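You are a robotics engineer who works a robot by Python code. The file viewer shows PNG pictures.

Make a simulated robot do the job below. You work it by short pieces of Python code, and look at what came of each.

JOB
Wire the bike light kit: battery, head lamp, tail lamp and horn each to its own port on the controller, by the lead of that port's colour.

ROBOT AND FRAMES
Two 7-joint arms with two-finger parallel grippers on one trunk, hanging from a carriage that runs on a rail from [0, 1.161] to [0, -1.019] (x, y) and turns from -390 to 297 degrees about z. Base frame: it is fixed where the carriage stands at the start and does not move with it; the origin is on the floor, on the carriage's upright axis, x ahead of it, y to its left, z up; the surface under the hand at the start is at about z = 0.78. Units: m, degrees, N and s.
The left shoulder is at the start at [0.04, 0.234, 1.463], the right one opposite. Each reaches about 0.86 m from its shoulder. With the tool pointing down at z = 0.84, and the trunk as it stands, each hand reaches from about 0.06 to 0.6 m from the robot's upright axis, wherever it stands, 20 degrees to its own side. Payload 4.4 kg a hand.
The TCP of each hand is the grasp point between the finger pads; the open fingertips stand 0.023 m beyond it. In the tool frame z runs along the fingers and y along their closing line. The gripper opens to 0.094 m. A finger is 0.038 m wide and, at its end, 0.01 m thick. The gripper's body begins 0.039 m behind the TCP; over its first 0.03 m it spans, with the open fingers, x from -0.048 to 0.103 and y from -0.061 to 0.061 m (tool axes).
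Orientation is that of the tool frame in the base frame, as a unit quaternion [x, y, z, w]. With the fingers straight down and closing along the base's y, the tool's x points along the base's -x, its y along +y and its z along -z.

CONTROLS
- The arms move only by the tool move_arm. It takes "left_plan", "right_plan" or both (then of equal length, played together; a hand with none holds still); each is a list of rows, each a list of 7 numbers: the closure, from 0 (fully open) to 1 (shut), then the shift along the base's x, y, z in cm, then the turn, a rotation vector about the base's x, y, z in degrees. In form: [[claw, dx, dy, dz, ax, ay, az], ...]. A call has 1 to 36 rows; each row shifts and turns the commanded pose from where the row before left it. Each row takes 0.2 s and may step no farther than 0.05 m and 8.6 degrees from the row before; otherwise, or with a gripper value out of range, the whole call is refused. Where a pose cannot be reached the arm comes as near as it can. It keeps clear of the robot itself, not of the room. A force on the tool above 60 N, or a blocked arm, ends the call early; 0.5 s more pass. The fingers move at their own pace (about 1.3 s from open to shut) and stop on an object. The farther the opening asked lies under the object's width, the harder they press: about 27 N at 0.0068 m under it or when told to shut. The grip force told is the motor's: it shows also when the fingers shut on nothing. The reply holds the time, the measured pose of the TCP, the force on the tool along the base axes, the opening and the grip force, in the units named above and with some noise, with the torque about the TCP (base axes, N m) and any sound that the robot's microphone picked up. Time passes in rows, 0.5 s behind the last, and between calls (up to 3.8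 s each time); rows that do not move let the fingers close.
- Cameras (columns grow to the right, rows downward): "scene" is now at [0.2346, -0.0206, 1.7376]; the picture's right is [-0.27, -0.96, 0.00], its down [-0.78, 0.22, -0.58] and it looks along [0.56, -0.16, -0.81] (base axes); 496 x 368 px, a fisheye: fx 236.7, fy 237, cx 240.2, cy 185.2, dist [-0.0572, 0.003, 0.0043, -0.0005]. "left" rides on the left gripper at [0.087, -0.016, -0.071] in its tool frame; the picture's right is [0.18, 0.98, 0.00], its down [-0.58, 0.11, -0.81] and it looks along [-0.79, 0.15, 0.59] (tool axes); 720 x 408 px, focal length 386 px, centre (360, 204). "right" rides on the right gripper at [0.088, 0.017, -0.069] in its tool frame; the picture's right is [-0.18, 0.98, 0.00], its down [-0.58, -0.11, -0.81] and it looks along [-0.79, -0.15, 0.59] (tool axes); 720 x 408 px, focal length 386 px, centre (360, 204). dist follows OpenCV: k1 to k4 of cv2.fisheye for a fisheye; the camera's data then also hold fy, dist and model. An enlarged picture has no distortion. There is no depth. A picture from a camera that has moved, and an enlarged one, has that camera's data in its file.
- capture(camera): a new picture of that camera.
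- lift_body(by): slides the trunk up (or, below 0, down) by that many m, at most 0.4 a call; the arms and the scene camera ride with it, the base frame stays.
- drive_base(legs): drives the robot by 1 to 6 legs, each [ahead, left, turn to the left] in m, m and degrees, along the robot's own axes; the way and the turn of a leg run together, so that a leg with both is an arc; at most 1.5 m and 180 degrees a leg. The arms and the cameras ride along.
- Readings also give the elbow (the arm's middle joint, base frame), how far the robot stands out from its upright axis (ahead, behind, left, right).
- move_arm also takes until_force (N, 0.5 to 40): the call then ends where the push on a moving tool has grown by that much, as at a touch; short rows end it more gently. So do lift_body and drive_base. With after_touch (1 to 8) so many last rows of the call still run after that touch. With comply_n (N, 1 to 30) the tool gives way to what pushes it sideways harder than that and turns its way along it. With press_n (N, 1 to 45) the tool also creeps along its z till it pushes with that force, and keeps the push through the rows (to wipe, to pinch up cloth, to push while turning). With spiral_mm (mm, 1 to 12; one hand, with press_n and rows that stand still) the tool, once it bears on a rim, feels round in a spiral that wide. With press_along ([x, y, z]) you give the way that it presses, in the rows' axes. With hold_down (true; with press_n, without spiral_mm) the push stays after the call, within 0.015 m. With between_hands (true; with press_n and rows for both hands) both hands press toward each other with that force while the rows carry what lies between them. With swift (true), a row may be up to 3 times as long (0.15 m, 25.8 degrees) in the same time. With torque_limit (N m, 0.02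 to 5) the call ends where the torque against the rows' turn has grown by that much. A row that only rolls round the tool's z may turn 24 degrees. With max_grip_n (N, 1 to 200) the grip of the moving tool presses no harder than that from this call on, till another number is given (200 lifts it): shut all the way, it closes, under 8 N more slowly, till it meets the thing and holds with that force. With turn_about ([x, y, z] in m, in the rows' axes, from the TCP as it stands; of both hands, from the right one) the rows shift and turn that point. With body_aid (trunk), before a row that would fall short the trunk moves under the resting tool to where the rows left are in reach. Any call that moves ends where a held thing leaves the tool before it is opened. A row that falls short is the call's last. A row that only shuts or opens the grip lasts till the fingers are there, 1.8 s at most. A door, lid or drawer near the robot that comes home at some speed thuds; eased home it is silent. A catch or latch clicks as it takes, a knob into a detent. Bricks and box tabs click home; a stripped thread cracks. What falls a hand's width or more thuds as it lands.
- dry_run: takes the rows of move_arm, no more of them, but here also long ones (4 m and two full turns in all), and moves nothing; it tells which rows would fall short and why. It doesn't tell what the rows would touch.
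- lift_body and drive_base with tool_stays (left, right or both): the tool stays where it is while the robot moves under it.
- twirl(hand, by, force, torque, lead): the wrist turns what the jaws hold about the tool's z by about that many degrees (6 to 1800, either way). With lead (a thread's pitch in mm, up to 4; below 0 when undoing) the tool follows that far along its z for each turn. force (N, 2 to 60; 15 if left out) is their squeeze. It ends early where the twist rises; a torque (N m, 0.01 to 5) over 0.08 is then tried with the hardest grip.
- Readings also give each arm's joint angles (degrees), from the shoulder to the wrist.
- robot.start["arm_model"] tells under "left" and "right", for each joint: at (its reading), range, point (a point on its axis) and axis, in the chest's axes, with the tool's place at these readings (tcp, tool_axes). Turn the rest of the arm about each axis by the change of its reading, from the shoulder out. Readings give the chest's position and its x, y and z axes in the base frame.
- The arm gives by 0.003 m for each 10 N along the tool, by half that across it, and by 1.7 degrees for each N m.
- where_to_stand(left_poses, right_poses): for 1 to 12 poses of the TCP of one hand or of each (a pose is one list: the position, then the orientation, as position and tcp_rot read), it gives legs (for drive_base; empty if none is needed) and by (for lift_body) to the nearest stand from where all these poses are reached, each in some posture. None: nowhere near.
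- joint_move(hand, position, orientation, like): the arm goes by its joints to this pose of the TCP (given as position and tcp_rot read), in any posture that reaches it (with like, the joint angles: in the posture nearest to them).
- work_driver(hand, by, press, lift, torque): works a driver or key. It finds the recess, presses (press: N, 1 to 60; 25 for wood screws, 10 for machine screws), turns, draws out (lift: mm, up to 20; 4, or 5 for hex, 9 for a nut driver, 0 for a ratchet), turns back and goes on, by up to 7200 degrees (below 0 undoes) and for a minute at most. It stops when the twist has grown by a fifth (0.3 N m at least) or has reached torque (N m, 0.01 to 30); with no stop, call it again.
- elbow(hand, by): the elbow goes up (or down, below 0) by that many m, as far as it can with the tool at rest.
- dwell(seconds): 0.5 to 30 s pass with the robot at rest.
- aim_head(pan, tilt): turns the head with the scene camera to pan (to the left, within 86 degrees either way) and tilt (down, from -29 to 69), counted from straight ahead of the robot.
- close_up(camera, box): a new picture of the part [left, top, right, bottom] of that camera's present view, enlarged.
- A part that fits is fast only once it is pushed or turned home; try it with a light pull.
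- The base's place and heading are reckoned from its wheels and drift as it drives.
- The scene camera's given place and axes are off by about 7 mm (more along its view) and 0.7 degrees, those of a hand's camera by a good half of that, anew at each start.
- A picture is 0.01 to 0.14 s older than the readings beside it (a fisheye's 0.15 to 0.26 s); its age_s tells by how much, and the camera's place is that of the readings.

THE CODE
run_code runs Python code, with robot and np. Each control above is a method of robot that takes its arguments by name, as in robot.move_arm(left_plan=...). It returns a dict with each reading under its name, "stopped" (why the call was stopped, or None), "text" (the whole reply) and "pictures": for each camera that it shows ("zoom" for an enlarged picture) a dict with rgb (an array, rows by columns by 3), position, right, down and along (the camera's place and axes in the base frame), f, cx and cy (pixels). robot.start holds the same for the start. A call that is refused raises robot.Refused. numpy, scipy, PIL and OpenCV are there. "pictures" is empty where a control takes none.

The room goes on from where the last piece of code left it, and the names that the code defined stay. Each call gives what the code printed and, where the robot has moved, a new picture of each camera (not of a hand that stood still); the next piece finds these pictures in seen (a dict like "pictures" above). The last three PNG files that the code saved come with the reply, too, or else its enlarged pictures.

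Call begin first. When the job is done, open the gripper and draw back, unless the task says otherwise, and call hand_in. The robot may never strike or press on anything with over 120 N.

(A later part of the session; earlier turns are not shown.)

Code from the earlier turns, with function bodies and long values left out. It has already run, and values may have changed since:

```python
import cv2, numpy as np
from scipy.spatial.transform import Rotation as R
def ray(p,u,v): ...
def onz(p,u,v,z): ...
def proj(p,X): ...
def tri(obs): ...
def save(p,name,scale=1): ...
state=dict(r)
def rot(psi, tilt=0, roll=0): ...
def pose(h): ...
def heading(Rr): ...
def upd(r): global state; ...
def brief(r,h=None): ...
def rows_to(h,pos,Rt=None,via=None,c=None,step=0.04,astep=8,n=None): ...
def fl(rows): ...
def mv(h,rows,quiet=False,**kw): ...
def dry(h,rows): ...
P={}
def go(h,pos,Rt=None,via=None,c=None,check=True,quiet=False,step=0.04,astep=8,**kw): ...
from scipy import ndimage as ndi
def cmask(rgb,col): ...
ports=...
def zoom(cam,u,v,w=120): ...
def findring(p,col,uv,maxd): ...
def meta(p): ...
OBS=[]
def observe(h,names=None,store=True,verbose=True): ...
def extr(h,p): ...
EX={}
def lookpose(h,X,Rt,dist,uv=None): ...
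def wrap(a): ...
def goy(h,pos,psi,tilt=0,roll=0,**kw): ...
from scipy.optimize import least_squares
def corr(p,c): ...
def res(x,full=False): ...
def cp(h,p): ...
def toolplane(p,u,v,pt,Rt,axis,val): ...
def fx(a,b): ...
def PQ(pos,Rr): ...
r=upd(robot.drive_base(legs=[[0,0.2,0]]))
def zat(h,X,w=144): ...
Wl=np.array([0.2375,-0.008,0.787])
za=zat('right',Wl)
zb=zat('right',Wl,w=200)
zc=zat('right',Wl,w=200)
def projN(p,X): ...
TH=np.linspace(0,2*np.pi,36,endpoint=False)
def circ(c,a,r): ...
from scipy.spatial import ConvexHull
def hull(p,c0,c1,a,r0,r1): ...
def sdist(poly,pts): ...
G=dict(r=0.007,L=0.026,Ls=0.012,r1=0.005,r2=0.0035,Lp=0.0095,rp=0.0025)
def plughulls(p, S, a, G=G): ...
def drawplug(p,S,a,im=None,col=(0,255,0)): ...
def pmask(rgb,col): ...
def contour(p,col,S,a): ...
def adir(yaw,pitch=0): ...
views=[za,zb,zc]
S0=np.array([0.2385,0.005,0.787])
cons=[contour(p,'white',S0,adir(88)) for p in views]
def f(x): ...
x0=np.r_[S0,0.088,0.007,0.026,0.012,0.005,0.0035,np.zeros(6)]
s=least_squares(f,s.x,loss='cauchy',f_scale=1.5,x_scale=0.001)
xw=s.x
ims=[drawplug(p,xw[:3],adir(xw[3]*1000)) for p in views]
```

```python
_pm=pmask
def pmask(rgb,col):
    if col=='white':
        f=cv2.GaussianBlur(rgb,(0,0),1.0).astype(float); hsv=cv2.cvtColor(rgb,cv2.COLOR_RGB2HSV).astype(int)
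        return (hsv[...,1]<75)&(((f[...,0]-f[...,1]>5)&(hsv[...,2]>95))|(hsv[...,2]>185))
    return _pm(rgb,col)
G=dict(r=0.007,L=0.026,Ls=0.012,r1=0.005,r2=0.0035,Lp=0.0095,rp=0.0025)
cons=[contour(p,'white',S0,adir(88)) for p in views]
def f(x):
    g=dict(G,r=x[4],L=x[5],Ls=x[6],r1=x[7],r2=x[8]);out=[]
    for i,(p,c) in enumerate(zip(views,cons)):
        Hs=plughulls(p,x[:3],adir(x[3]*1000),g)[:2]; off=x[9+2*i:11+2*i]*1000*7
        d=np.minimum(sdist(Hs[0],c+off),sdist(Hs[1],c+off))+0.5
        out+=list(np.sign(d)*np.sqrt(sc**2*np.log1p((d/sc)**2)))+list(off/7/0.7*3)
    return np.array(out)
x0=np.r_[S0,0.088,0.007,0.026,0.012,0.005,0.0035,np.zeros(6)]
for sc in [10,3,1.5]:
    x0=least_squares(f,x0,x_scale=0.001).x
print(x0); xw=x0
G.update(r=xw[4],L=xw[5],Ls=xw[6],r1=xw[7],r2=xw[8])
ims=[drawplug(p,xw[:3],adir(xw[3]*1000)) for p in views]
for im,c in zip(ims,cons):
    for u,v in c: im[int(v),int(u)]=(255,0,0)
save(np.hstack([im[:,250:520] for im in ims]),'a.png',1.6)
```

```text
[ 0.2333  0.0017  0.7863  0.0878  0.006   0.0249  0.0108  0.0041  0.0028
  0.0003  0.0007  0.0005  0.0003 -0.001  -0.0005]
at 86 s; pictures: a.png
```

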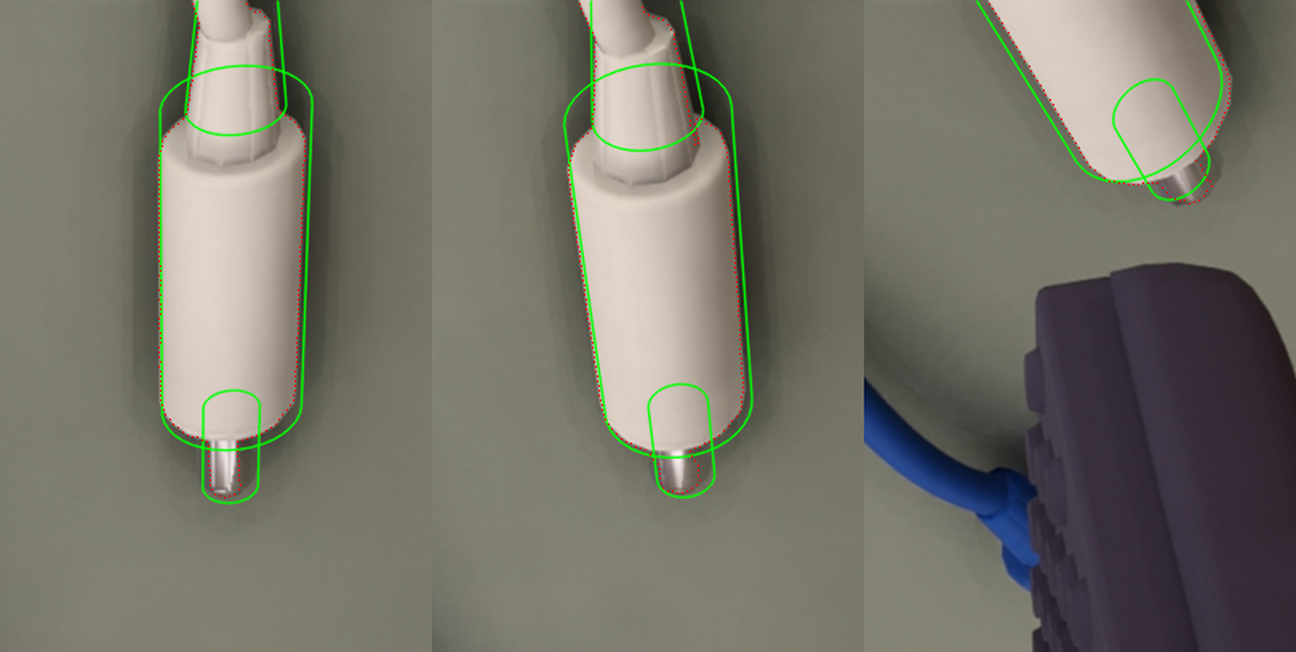

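```python
G=dict(r=0.006,L=0.025,Ls=0.011,r1=0.0041,r2=0.0028,Lp=0.009,rp=0.0021)
def plughulls(p,S,a,g=None):
    g=g or G
    return [hull(p,S,S-a*g['L'],a,g['r'],g['r']),hull(p,S-a*g['L'],S-a*(g['L']+g['Ls']),a,g['r1'],g['r2']),hull(p,S,S+a*(g['Lp']-0.001),a,g['rp'],g['rp'])]
def fitplug(p,col,S,yaw,z=0.786,scs=(25,8,3,1.5)):
    S=np.array([S[0],S[1],z]); c=contour(p,col,S,adir(yaw))
    x=np.array([S[0],S[1],yaw/1000])
    for sc in scs:
        def f(x):
            Hs=plughulls(p,np.array([x[0],x[1],z]),adir(x[2]*1000))[:2]
            d=np.minimum(sdist(Hs[0],c),sdist(Hs[1],c))+0.5
            return np.sign(d)*np.sqrt(sc**2*np.log1p((d/sc)**2))
        x=least_squares(f,x,x_scale=0.001).x
    S=np.array([x[0],x[1],z]); im=drawplug(p,S,adir(x[2]*1000))
    for u,v in c: im[int(v),int(u)]=(255,0,255)
    return S,x[2]*1000,im
def settle(h,pos,Rt,n=2,**kw):
    for i in range(n):
        p,Ra=pose(h)
        if np.linalg.norm(p-pos)<0.0005 and (Rt*Ra.inv()).magnitude()<0.004: break
        r=mv(h,rows_to(h,pos,Rt),quiet=True,**kw)
S,yaw=np.array([0.2333,0.0017,0.786]),87.8
m=0.010
T=S-adir(yaw)*(m+0.019)
goy('right',[T[0],T[1],0.83],yaw,0,c=0.66)
zz=zat('right',S-adir(yaw)*0.013,w=200)
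S,yaw,im=fitplug(zz,'white',S,yaw); print(S,yaw); save(im,'a.png')
```

```text
right [ 0.2322 -0.0275  0.8302] psi 87.9 z [-0.0027  0.0085 -1.    ] F [0.2, 0.6, -0.2] T [-0.01, 0.02, 0.03] w 0.0316 g 0.1 J [8.9, 4.8, -70.0, 78.6, 10.5, -77.2, -20.8]
  > right joints allow a turn about the tool's z of: [110.0, -200.0]
[0.2336 0.003  0.786 ] 87.98731182435027
at 88 s; pictures: scene, right, a.png
```

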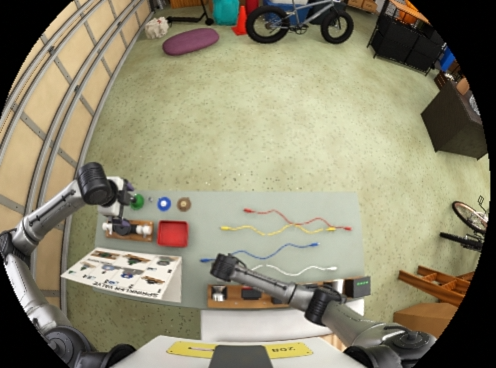

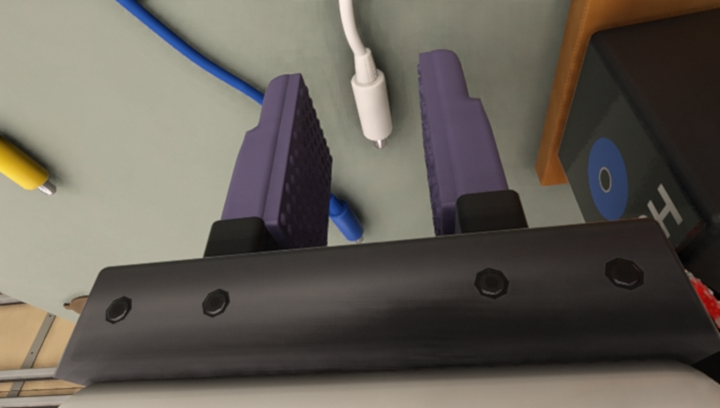

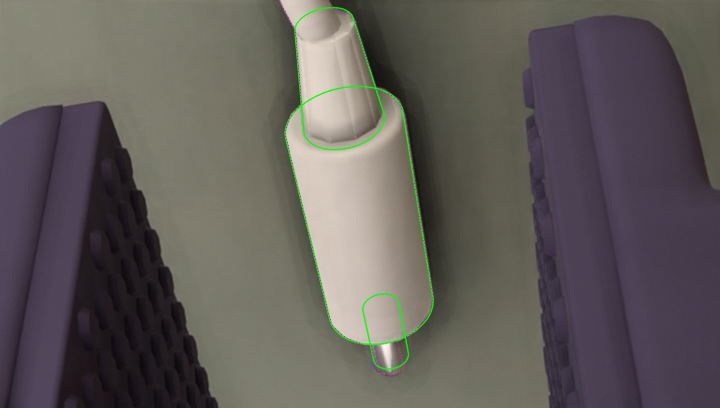

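```python
G['Lp']=0.010
pp=cp('right',seen['right'])
print(onz(pp,265,100,0.782),onz(pp,200,62,0.782),onz(pp,120,0,0.782))
T=S-adir(yaw)*(m+0.019)
go('right',[T[0],T[1],0.810],rot(yaw),c=0.70)
r=mv('right',[[0.70,0,0,-0.1,0,0,0]]*10,until_force=2.5)
```

```text
[ 0.2745 -0.0187  0.782 ] [ 0.2902 -0.0394  0.782 ] [ 0.3027 -0.0645  0.782 ]
right [ 0.2322 -0.0256  0.8112] psi 87.9 z [ 0.0056 -0.0058 -1.    ] F [-0.4, 0.5, 0.2] T [-0.02, -0.02, 0.0] w 0.0277 g 0.1 J [9.0, 3.2, -70.3, 73.4, 9.6, -73.9, -20.8]
  > right joints allow a turn about the tool's z of: [100.0, -200.0]
right [ 0.2332 -0.0251  0.8031] psi 87.9 z [ 0.0056 -0.0058 -1.    ] F [-0.2, -0.5, 1.0] T [0.02, 0.02, 0.01] w 0.0277 g 0.2 J [9.0, 2.7, -70.3, 71.5, 9.6, -72.4, -21.0]
STOPPED stopped in row 10 (right hand): the force on the tool changed by as much as was asked; the commanded pose now lies on the row's line, as far along as the tool got
  > right joints allow a turn about the tool's z of: [100.0, -200.0]
  > stopped in row 10 (right hand): the force on the tool changed by as much as was asked; the commanded pose now lies on the row's line, as far along as the tool got
at 92 s; pictures: scene, right
```

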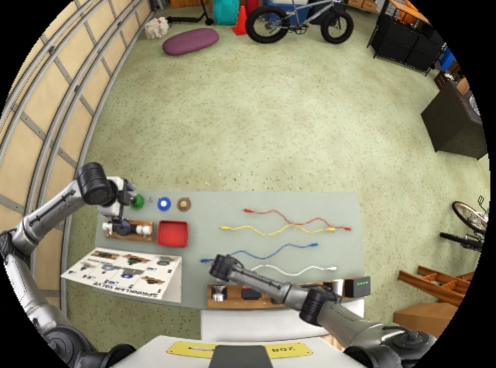

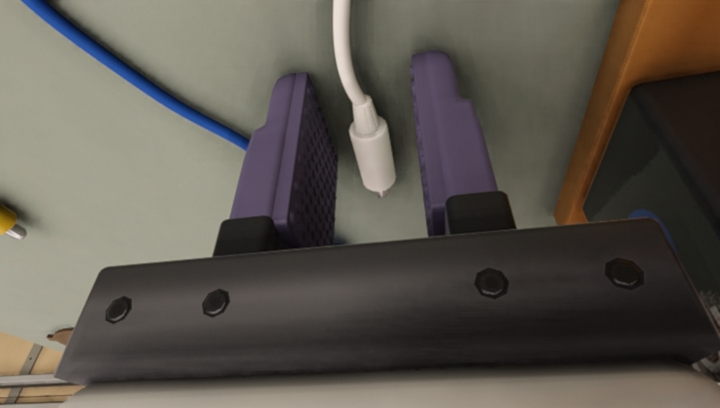

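```python
seenT=set()
for o in OBS:
    if (o['h'],o['t']) in seenT: continue
    seenT.add((o['h'],o['t'])); pt,Rt=o['pose']; p=o['cam']
    Rc=np.array([p['right'],p['down'],p['along']]).T
    print(o['h'],Rt.inv().apply(p['position']-pt),R.from_matrix(Rt.inv().as_matrix()@Rc@EX[o['h']][1].T).as_rotvec(degrees=True))
r=mv('right',[[0.70,0,0,0.06,0,0,0],[1,0,0,0,0,0,0],[1,0,0,0,0,0,0]])
zz=zat('right',S,w=160); save(zz,'a.png')
```

```text
left [ 0.0883 -0.0159 -0.0713] [-0. -0.  0.]
left [ 0.0876 -0.0163 -0.0711] [-0.0287  0.0172  0.1601]
left [ 0.0884 -0.0149 -0.0717] [0.0283 0.1043 0.1361]
left [ 0.0887 -0.0162 -0.0716] [0.0308 0.1205 0.2113]
left [ 0.087  -0.0141 -0.0702] [0.2508 0.0312 0.1184]
left [ 0.0885 -0.0149 -0.0707] [0.0203 0.0238 0.0509]
left [ 0.0872 -0.0154 -0.0713] [0.0544 0.0484 0.1603]
left [ 0.0899 -0.0159 -0.0714] [0.2162 0.1925 0.1105]
right [ 0.0897  0.0152 -0.0687] [-0.0022  0.1406 -0.0597]
right [ 0.0868  0.0167 -0.071 ] [ 0.2196  0.0602 -0.1319]
right [ 0.0859  0.0148 -0.0708] [ 0.0985  0.2551 -0.0309]
right [ 0.0888  0.0154 -0.0692] [-0.0733  0.0247 -0.1287]
right [ 0.0882  0.0139 -0.0695] [-0.091   0.162  -0.0624]
right [ 0.0883  0.0156 -0.0675] [ 0.0317  0.1261 -0.0586]
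right [ 0.0866  0.0159 -0.0689] [ 0.0958 -0.0035 -0.0981]
right [ 0.0886  0.0167 -0.0694] [0.0881 0.0407 0.0569]
right [ 0.2329 -0.0248  0.8035] psi 87.9 z [ 0.0056 -0.0058 -1.    ] F [0.0, -0.1, 0.5] T [-0.01, -0.01, 0.0] w 0.01 g 26.9 J [9.0, 2.7, -70.3, 71.6, 9.5, -72.5, -21.0]
  > right joints allow a turn about the tool's z of: [100.0, -200.0]
at 93 s; pictures: scene, right, a.png
```

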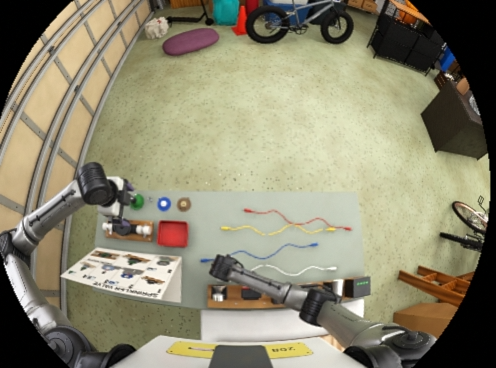

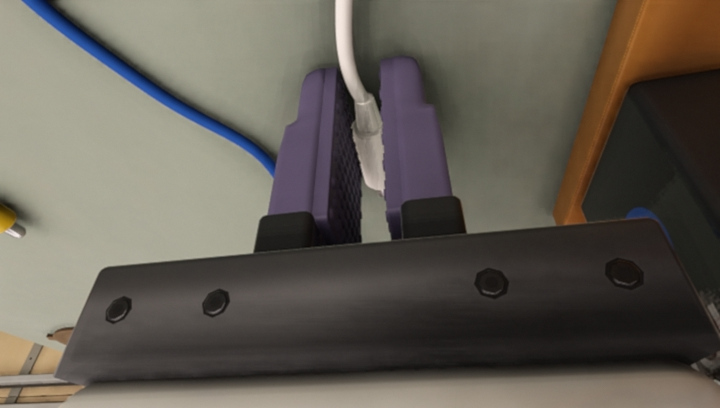

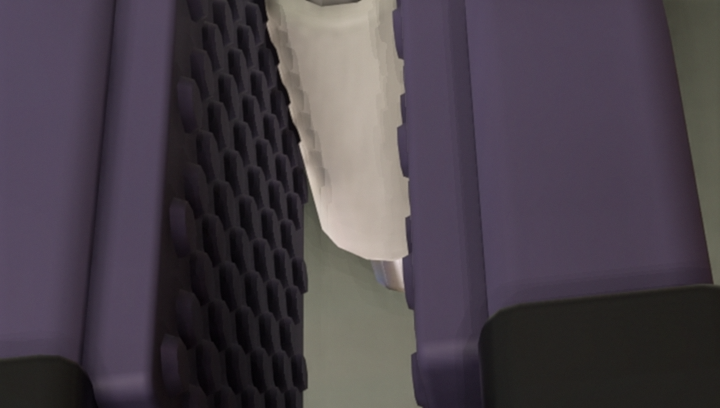

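```python
z_grip=zz
go('right',[0.245,-0.04,0.85],rot(88),step=0.015)
zl=zoom('right',370,160,160); save(zl,'b.png')
goy('right',[0.25,-0.18,0.87],180,step=0.02,astep=6)
go('right',[0.245,-0.344,0.85],rot(180),step=0.02)
P['s']=robot.close_up(camera='scene',box=[200,200,370,320])['pictures']['zoom']; save(P['s'],'a.png',1.6)
```

```text
right [ 0.2456 -0.0414  0.8507] psi 88.1 z [-0.0029 -0.0056 -1.    ] F [0.6, -0.1, 0.4] T [-0.01, 0.0, -0.01] w 0.01 g 26.7 J [9.6, 7.2, -68.7, 83.9, 11.8, -81.2, -21.6]
  > right joints allow a turn about the tool's z of: [110.0, -210.0]
right [ 0.2491 -0.1793  0.8691] psi -179.8 z [-0.004 -0.002 -1.   ] F [-0.4, 0.3, -0.3] T [0.0, -0.01, 0.01] w 0.0099 g 27.2 J [29.6, 30.5, -95.0, 100.5, 29.0, -70.3, -96.3]
  > right joints allow a turn about the tool's z of: [270.0, -120.0]
right [ 0.245  -0.3449  0.8514] psi -179.9 z [-0.004 -0.    -1.   ] F [-0.6, 0.1, -0.6] T [0.03, -0.01, 0.0] w 0.01 g 27.1 J [29.3, 49.8, -96.5, 100.7, 31.0, -53.2, -105.6]
  > right joints allow a turn about the tool's z of: [360.0, -100.0]
at 100 s; pictures: scene, right, b.png, a.png
```

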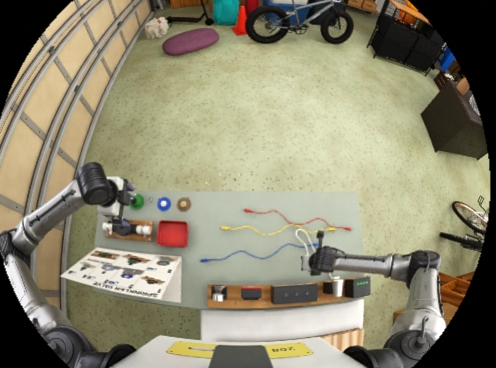

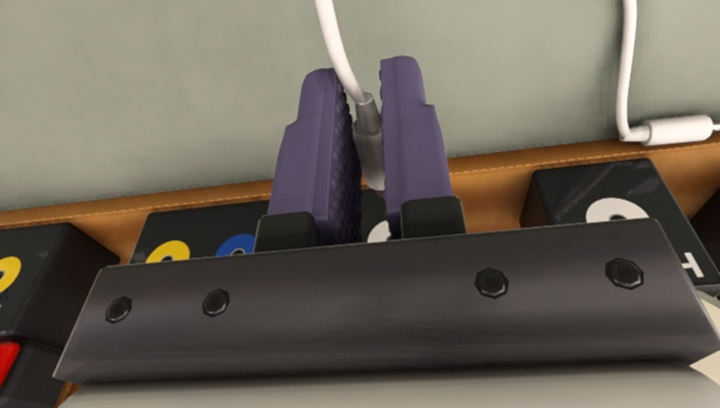

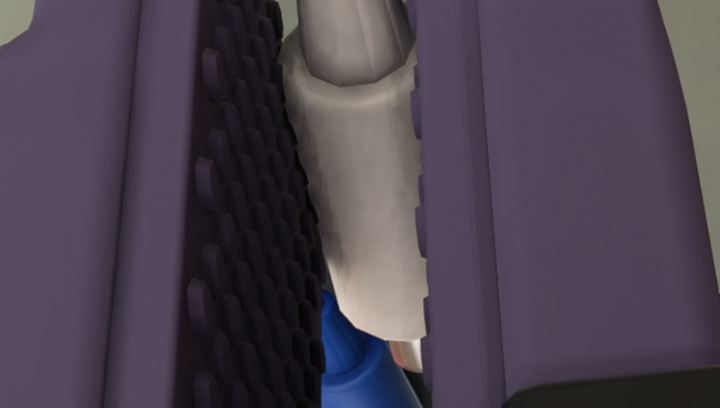

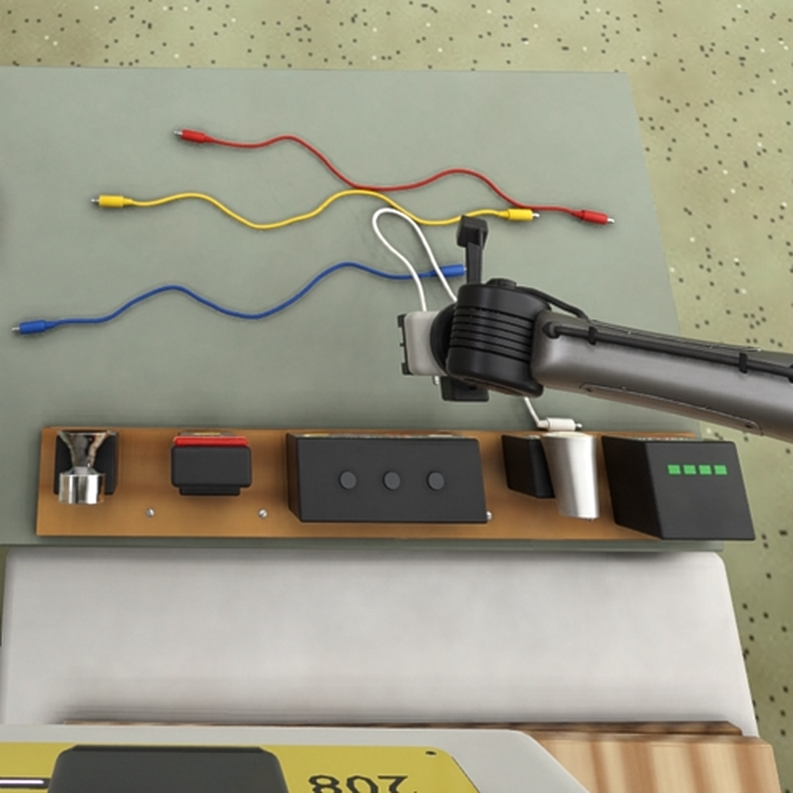

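```python
def camR(p): return np.array([p['right'],p['down'],p['along']]).T
def tocam(p,X): return camR(p).T@(np.array(X)-p['position'])
def fromcam(p,Xc): return p['position']+camR(p)@Xc
im1=drawplug(z_grip,S,adir(yaw))
held=dict(S=tocam(z_grip,S),a=camR(z_grip).T@adir(yaw))
go('right',[0.215,-0.344,0.8455],rot(180),step=0.015)
zz=cp('right',zoom('right',375,185,144))
im2=drawplug(zz,fromcam(zz,held['S']),camR(zz)@held['a'])
def drawport(p,X,im,col=(0,255,255),rs=(0.0028,0.0125)):
    for r_ in rs:
        q=projN(p,circ(np.array(X),np.array([1.,0,0]),r_)); cv2.polylines(im,[np.round((q-.5)*16).astype(np.int32)],True,col,1,cv2.LINE_AA,4)
    return im
drawport(zz,ports['cW'][0],im2)
print(fromcam(zz,held['S']),camR(zz)@held['a'])
save(np.hstack([im1[:,200:560],im2[:,200:560]]),'a.png',2)
p,o=observe('right',store=False)
for n in o:
    q=cp('right',o[n]['cam']); oo,d=ray(q,*o[n]['uv']); print(n,oo+d*(0.166-oo[0])/d[0],ports[n][0])
```

```text
right [ 0.2155 -0.3434  0.8444] psi 180.0 z [ 0.004 -0.002 -1.   ] F [0.0, -0.5, -0.3] T [0.0, 0.02, -0.02] w 0.01 g 27.2 J [25.9, 50.3, -96.8, 102.1, 25.8, -53.0, -101.7]
  > right joints allow a turn about the tool's z of: [350.0, -110.0]
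[ 0.188  -0.34    0.8264] [-1.      0.0032  0.0001]
head [427.  125.1] [2.5 7.8] [252. 410.] iou 0.994 frac 0.094
head [ 0.166  -0.4419  0.8311] [ 0.165  -0.4441  0.8278]
at 101 s; pictures: scene, right, a.png
```

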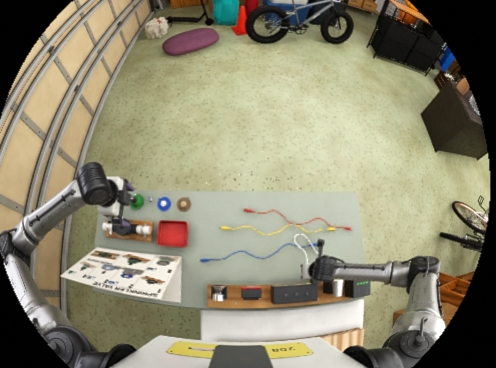

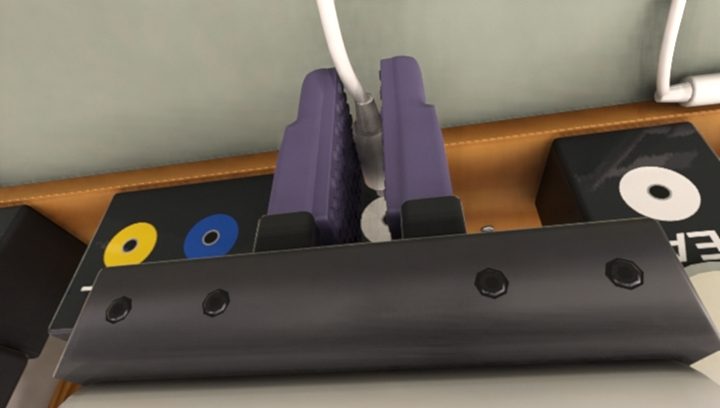

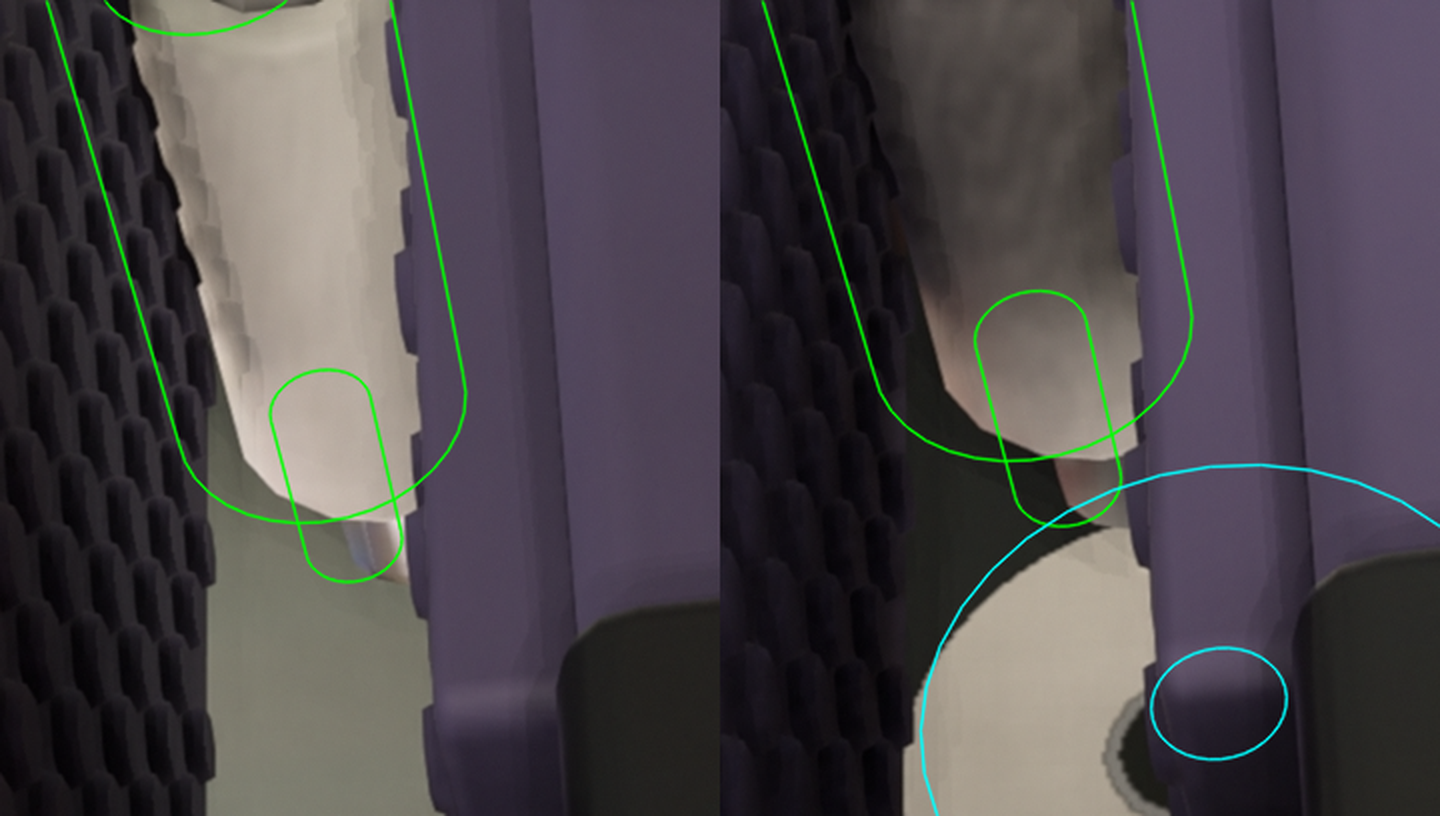

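```python
PM={n:np.array([0.1658+(y+0.284)*0.0026,y,0.8281]) for n,y in dict(horn=-0.004,tail=-0.119,cY=-0.224,cB=-0.264,cR=-0.304,cW=-0.344,head=-0.444,bat=-0.559).items()}
def findhole(p,col,uv,maxd):
    m=cmask(p['rgb'],col); m=ndi.binary_opening(m,iterations=2)
    lab,n=ndi.label(m);best=None
    for i in range(1,n+1):
        mi=lab==i
        if mi.sum()<1200: continue
        f=ndi.binary_fill_holes(mi); hole=f&~mi
        l2,n2=ndi.label(hole)
        if n2==0: continue
        sz=ndi.sum(hole,l2,range(1,n2+1)); hk=l2==np.argmax(sz)+1
        if not 0.03<sz.max()/f.sum()<0.3: continue
        cs,_=cv2.findContours(hk.astype(np.uint8),cv2.RETR_EXTERNAL,cv2.CHAIN_APPROX_NONE)
        if len(cs[0])<20: continue
        e=cv2.fitEllipse(cs[0]); em=np.zeros(f.shape,np.uint8); cv2.ellipse(em,e,1,-1)
        iou=(hk&(em>0)).sum()/(hk|(em>0)).sum()
        hy,hx=ndi.center_of_mass(hk); d=np.hypot(hx-uv[0],hy-uv[1])
        if iou>0.88 and d<maxd and (best is None or d<best[2]): best=(hx+.5,hy+.5,d)
    return best
def boardfit(h,verbose=True):
    p=cp(h,robot.capture(camera=h)['pictures'][h]); ob=[]
    for n,X in PM.items():
        if (X-p['position'])@p['along']<0.03: continue
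        u,v=proj(p,X)
        if not(5<u<715 and 5<v<275): continue
        z=cp(h,zoom(h,u,v,144)); b=findhole(z,ports[n][1],proj(z,X),150)
        if b: ob.append((n,z,np.array(b[:2])))
    def f(x):
        out=[]
        for n,z,uv in ob:
            X=PM[n]+x[:3]+np.cross(x[3:6],PM[n]-p['position'])
            out+=list((proj(z,X)-uv)/z['f']*((X-z['position'])@z['along'])/0.0001)
        return np.r_[out,x[:3]/0.003,x[3:6]/0.004]
    s=least_squares(f,np.zeros(6),x_scale=0.001); x=s.x
    out={n:PM[n]+x[:3]+np.cross(x[3:6],PM[n]-p['position']) for n in PM}
    if verbose: print([o[0] for o in ob],'shift',x[:3]*1000,'rot',np.degrees(x[3:]),'res mm',np.round(f(x)[:-6]*0.1,2))
    return out,p
B,p=boardfit('right'); print(B['cW'])
zz=cp('right',zoom('right',372,160,240))
yv=camR(zz).T@pose('right')[1].apply([0,1,0])
held['S2']=held['S']+yv*0.0024
im=drawplug(zz,fromcam(zz,held['S2']),camR(zz)@held['a']); drawport(zz,B['cW'],im,rs=(0.0025,0.0037,0.012))
save(im[:,200:560],'a.png',3)
print(fromcam(zz,held['S2']),pose('right')[0])
```

```text
['cY', 'cB', 'head'] shift [-1.0754  0.4959  1.3833] rot [-0.1176  0.0286 -0.1947] res mm [ 0.02  0.03 -0.02 -0.02  0.   -0.01]
[ 0.1646 -0.3433  0.8295]
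[ 0.188  -0.3424  0.8264] [ 0.2155 -0.3434  0.8444]
at 101 s; pictures: a.png
```

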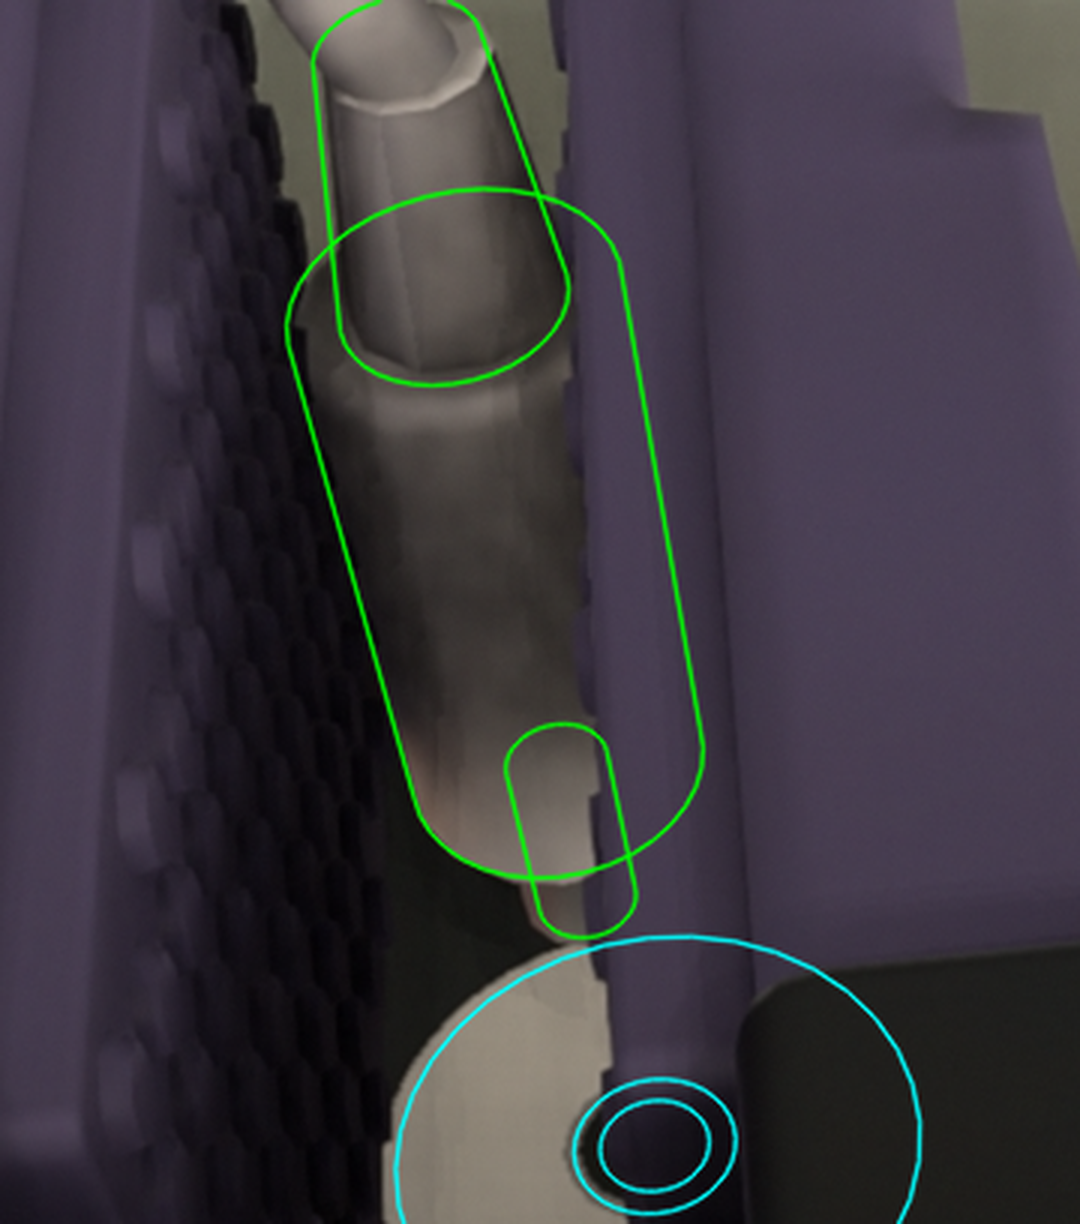

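```python
held['S']=held['S2']
def view(h,port,w=160,fit=True,name='a.png',scale=2.5,Bk=None):
    B,p=boardfit(h) if fit else (Bk,cp(h,robot.capture(camera=h)['pictures'][h]))
    Sx=fromcam(p,held['S']);ax=camR(p)@held['a']
    u,v=proj(p,Sx-ax*0.003); zz=cp(h,zoom(h,u,v,w))
    raw=zz['rgb'].copy()
    im=drawplug(zz,Sx,ax); drawport(zz,B[port],im,rs=(0.0025,0.0037,0.012))
    tip=Sx+ax*G['Lp']
    print('port-tip mm',(B[port]-tip)*1000,'axis',ax)
    save(np.hstack([raw[:,230:490],im[:,230:490]]),name,scale)
    return B[port]-tip
mv('right',[[1,-0.5,-0.045,0.12,0,0,0]]*2)
d=view('right','cW')
```

```text
right [ 0.205  -0.3446  0.847 ] psi 180.0 z [ 0.004 -0.002 -1.   ] F [-0.4, -0.3, -0.8] T [0.02, -0.01, 0.04] w 0.01 g 26.9 J [24.9, 51.0, -96.9, 103.5, 24.2, -53.3, -100.5]
  > right joints allow a turn about the tool's z of: [350.0, -110.0]
['cY', 'cB', 'head'] shift [-0.218   0.5694  1.2012] rot [-0.0576  0.0168 -0.082 ] res mm [ 0.01  0.03 -0.01 -0.03  0.   -0.  ]
port-tip mm [-2.2019 -0.0706  0.8854] axis [-1.      0.0018  0.0001]
at 102 s; pictures: scene, right, a.png
```

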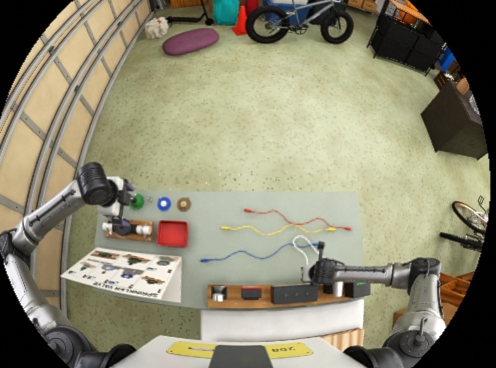

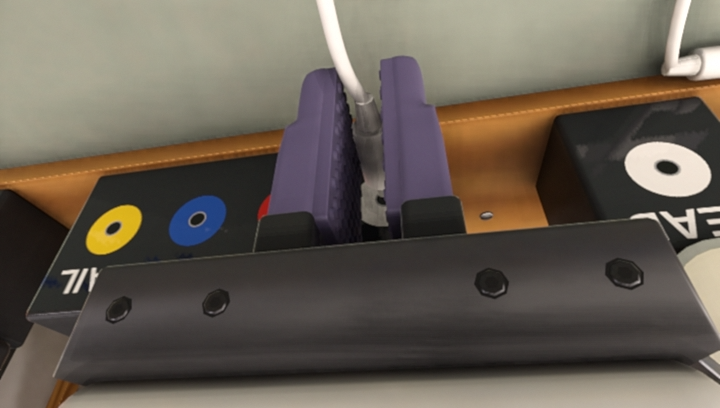

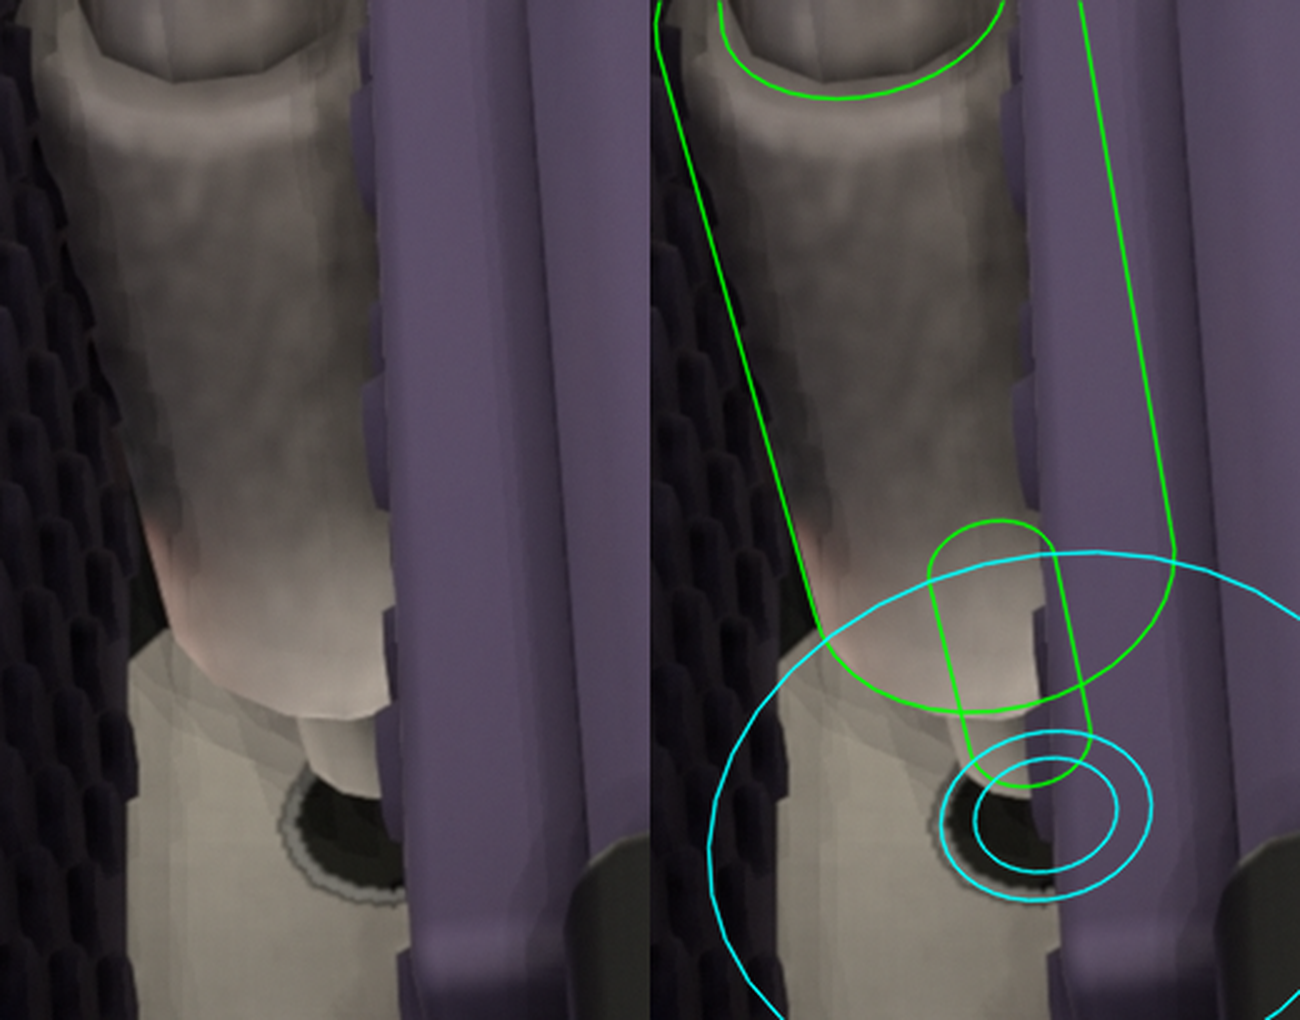

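```python
G['rp']=0.0026
mv('right',[[1,0,0,0.04,0,0,0]],quiet=True)
r=mv('right',[[1,-0.1,0,0,0,0,0]]*14,until_force=4)
d=view('right','cW')
```

```text
right [ 0.1971 -0.3441  0.8466] psi 179.9 z [ 0.008 -0.002 -1.   ] F [0.0, 0.2, -2.3] T [-0.01, -0.1, -0.02] w 0.01 g 27.0 J [24.2, 51.2, -96.9, 104.0, 23.0, -53.6, -99.7]
STOPPED stopped in row 10 (right hand): the force on the tool changed by as much as was asked; the commanded pose now lies on the row's line, as far along as the tool got
  > right joints allow a turn about the tool's z of: [350.0, -110.0]
  > stopped in row 10 (right hand): the force on the tool changed by as much as was asked; the commanded pose now lies on the row's line, as far along as the tool got
['cY', 'cB', 'head'] shift [-0.0891 -0.0218  1.3851] rot [-0.0792  0.017  -0.0253] res mm [-0.    0.03  0.   -0.03 -0.    0.  ]
port-tip mm [ 4.0094 -0.5026  0.97  ] axis [-1.      0.0001 -0.0014]
at 105 s; pictures: scene, right, a.png
```

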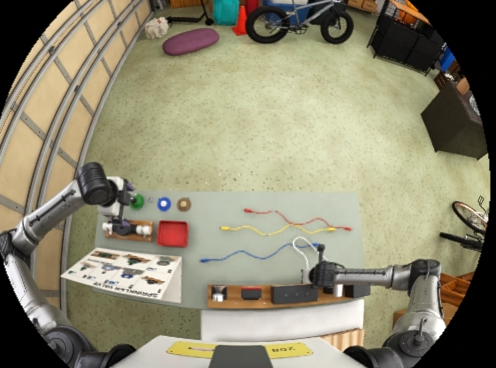

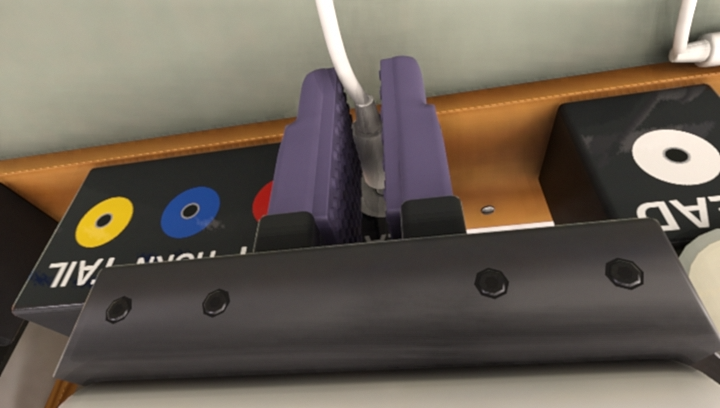

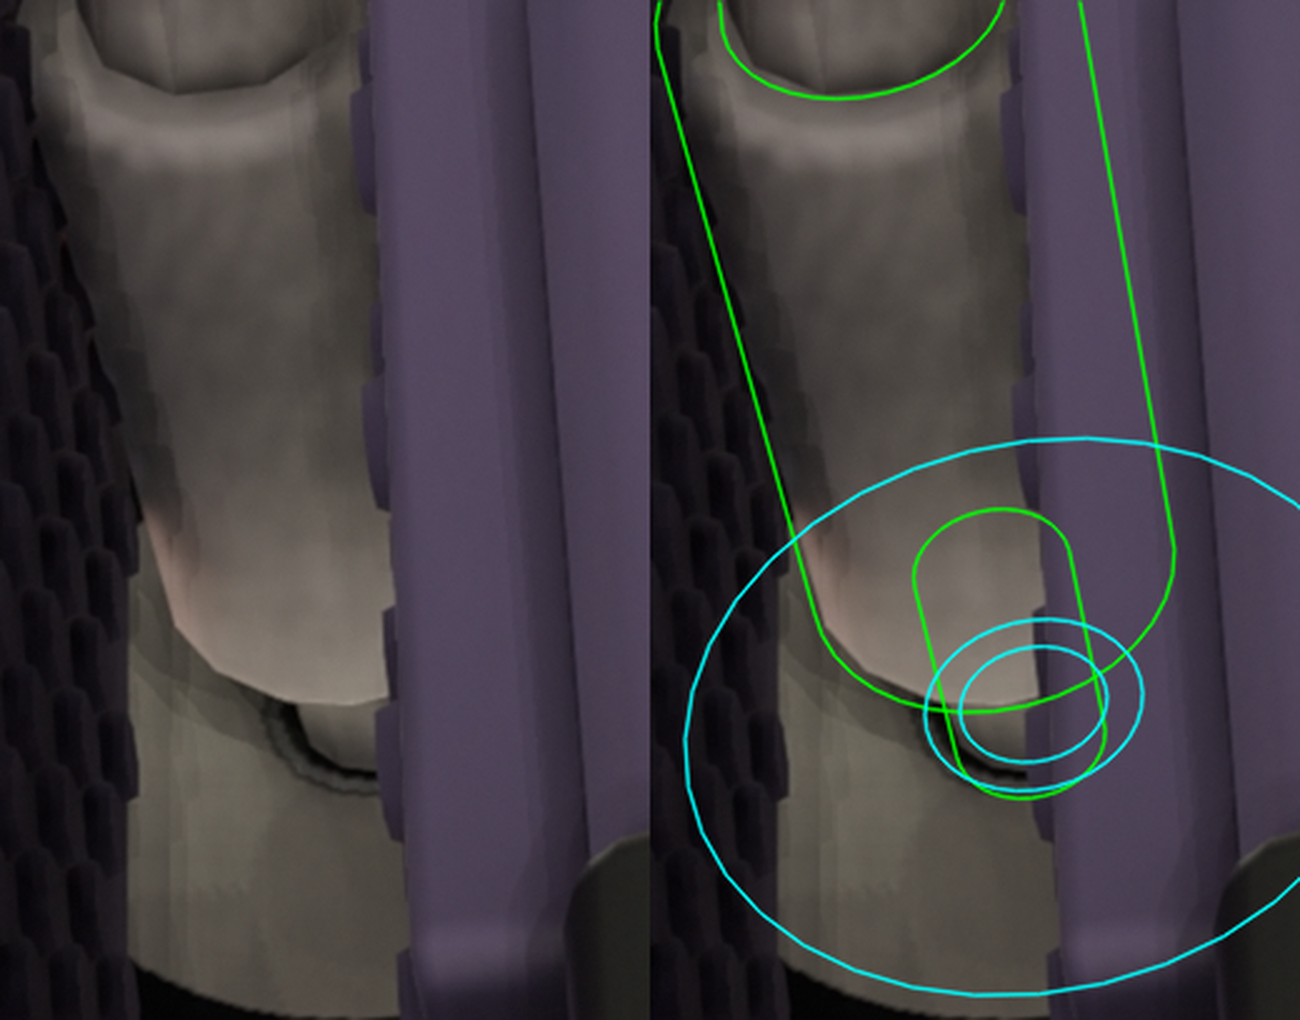

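```python
mv('right',[[1,0,0,-0.12,0,0,0],[1,0,0,0,0,0,0],[1,0,0,0,0,0,0],[1,0,0,0,0,0,0]])
r=mv('right',[[1,-0.07,0,0,0,0,0]]*16,until_force=8)
d=view('right','cW')
```

```text
right [ 0.1971 -0.3442  0.8464] psi 179.9 z [ 0.006 -0.    -1.   ] F [0.3, 0.8, -0.3] T [-0.01, 0.01, -0.02] w 0.0101 g 27.3 J [24.3, 51.3, -96.9, 103.9, 23.3, -53.4, -99.8]
  > right joints allow a turn about the tool's z of: [350.0, -110.0]
right [ 0.1956 -0.3438  0.8468] psi 179.7 z [ 0.012  -0.002  -0.9999] F [2.7, 0.4, -0.6] T [0.01, -0.07, -0.03] w 0.0101 g 26.9 J [23.7, 51.4, -96.8, 104.3, 22.1, -53.5, -98.9]
STOPPED stopped in row 14 (right hand): the force on the tool changed by as much as was asked; the commanded pose now lies on the row's line, as far along as the tool got
  > right joints allow a turn about the tool's z of: [350.0, -110.0]
  > stopped in row 14 (right hand): the force on the tool changed by as much as was asked; the commanded pose now lies on the row's line, as far along as the tool got
['cY', 'cB', 'head'] shift [-1.0561 -0.8862  2.0016] rot [-0.1107  0.0326  0.0067] res mm [-0.01  0.03  0.01 -0.03 -0.   -0.  ]
port-tip mm [ 6.9387 -0.537   1.1002] axis [-1.      0.0046 -0.007 ]
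at 109 s; pictures: scene, right, a.png
```

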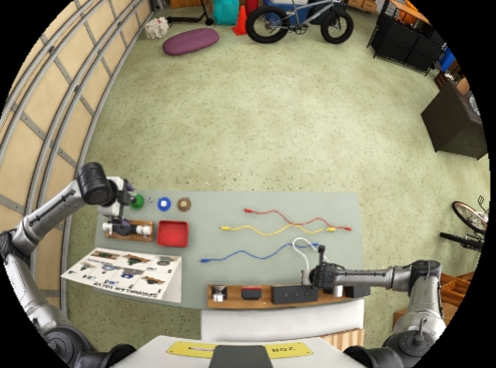

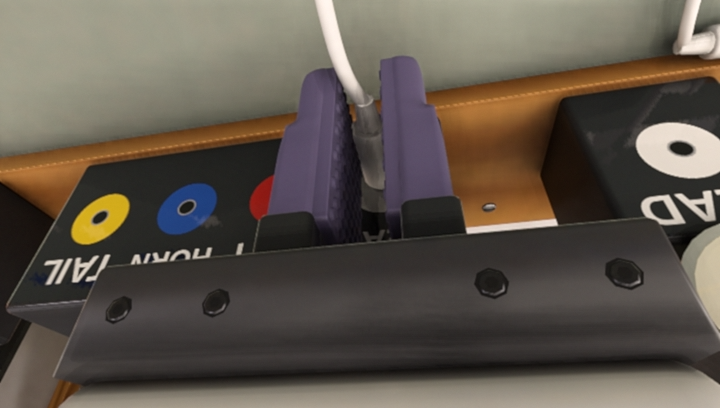

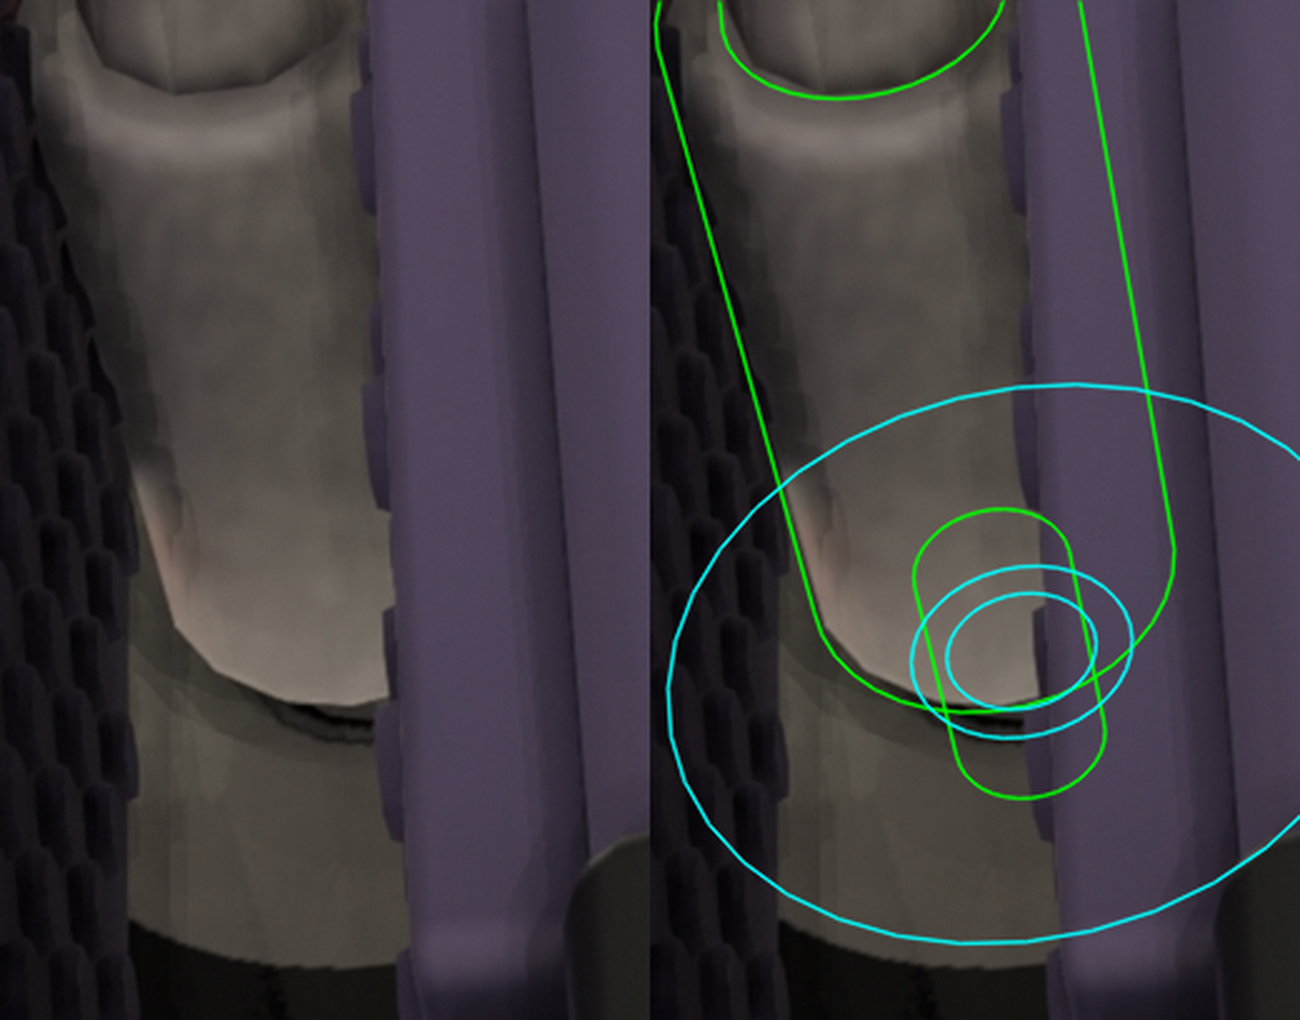

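```python
r=mv('right',[[1,-0.06,0,0,0,0,0]]*22,until_force=18)
d=view('right','cW')
```

```text
right [ 0.1902 -0.344   0.847 ] psi 179.7 z [ 0.02   -0.0021 -0.9998] F [14.3, 1.3, -0.1] T [0.05, -0.21, -0.02] w 0.0101 g 27.1 J [22.7, 51.7, -96.8, 104.8, 20.4, -53.6, -97.8]
  > right joints allow a turn about the tool's z of: [350.0, -110.0]
  > heard: snap
['cY', 'cB', 'head'] shift [ 0.3058 -0.4354  0.628 ] rot [-0.1831  0.0042 -0.1075] res mm [-0.    0.04  0.   -0.03 -0.   -0.  ]
port-tip mm [11.5769 -0.6012  1.3631] axis [-0.9999  0.0078 -0.0142]
at 114 s; pictures: scene, right, a.png
```

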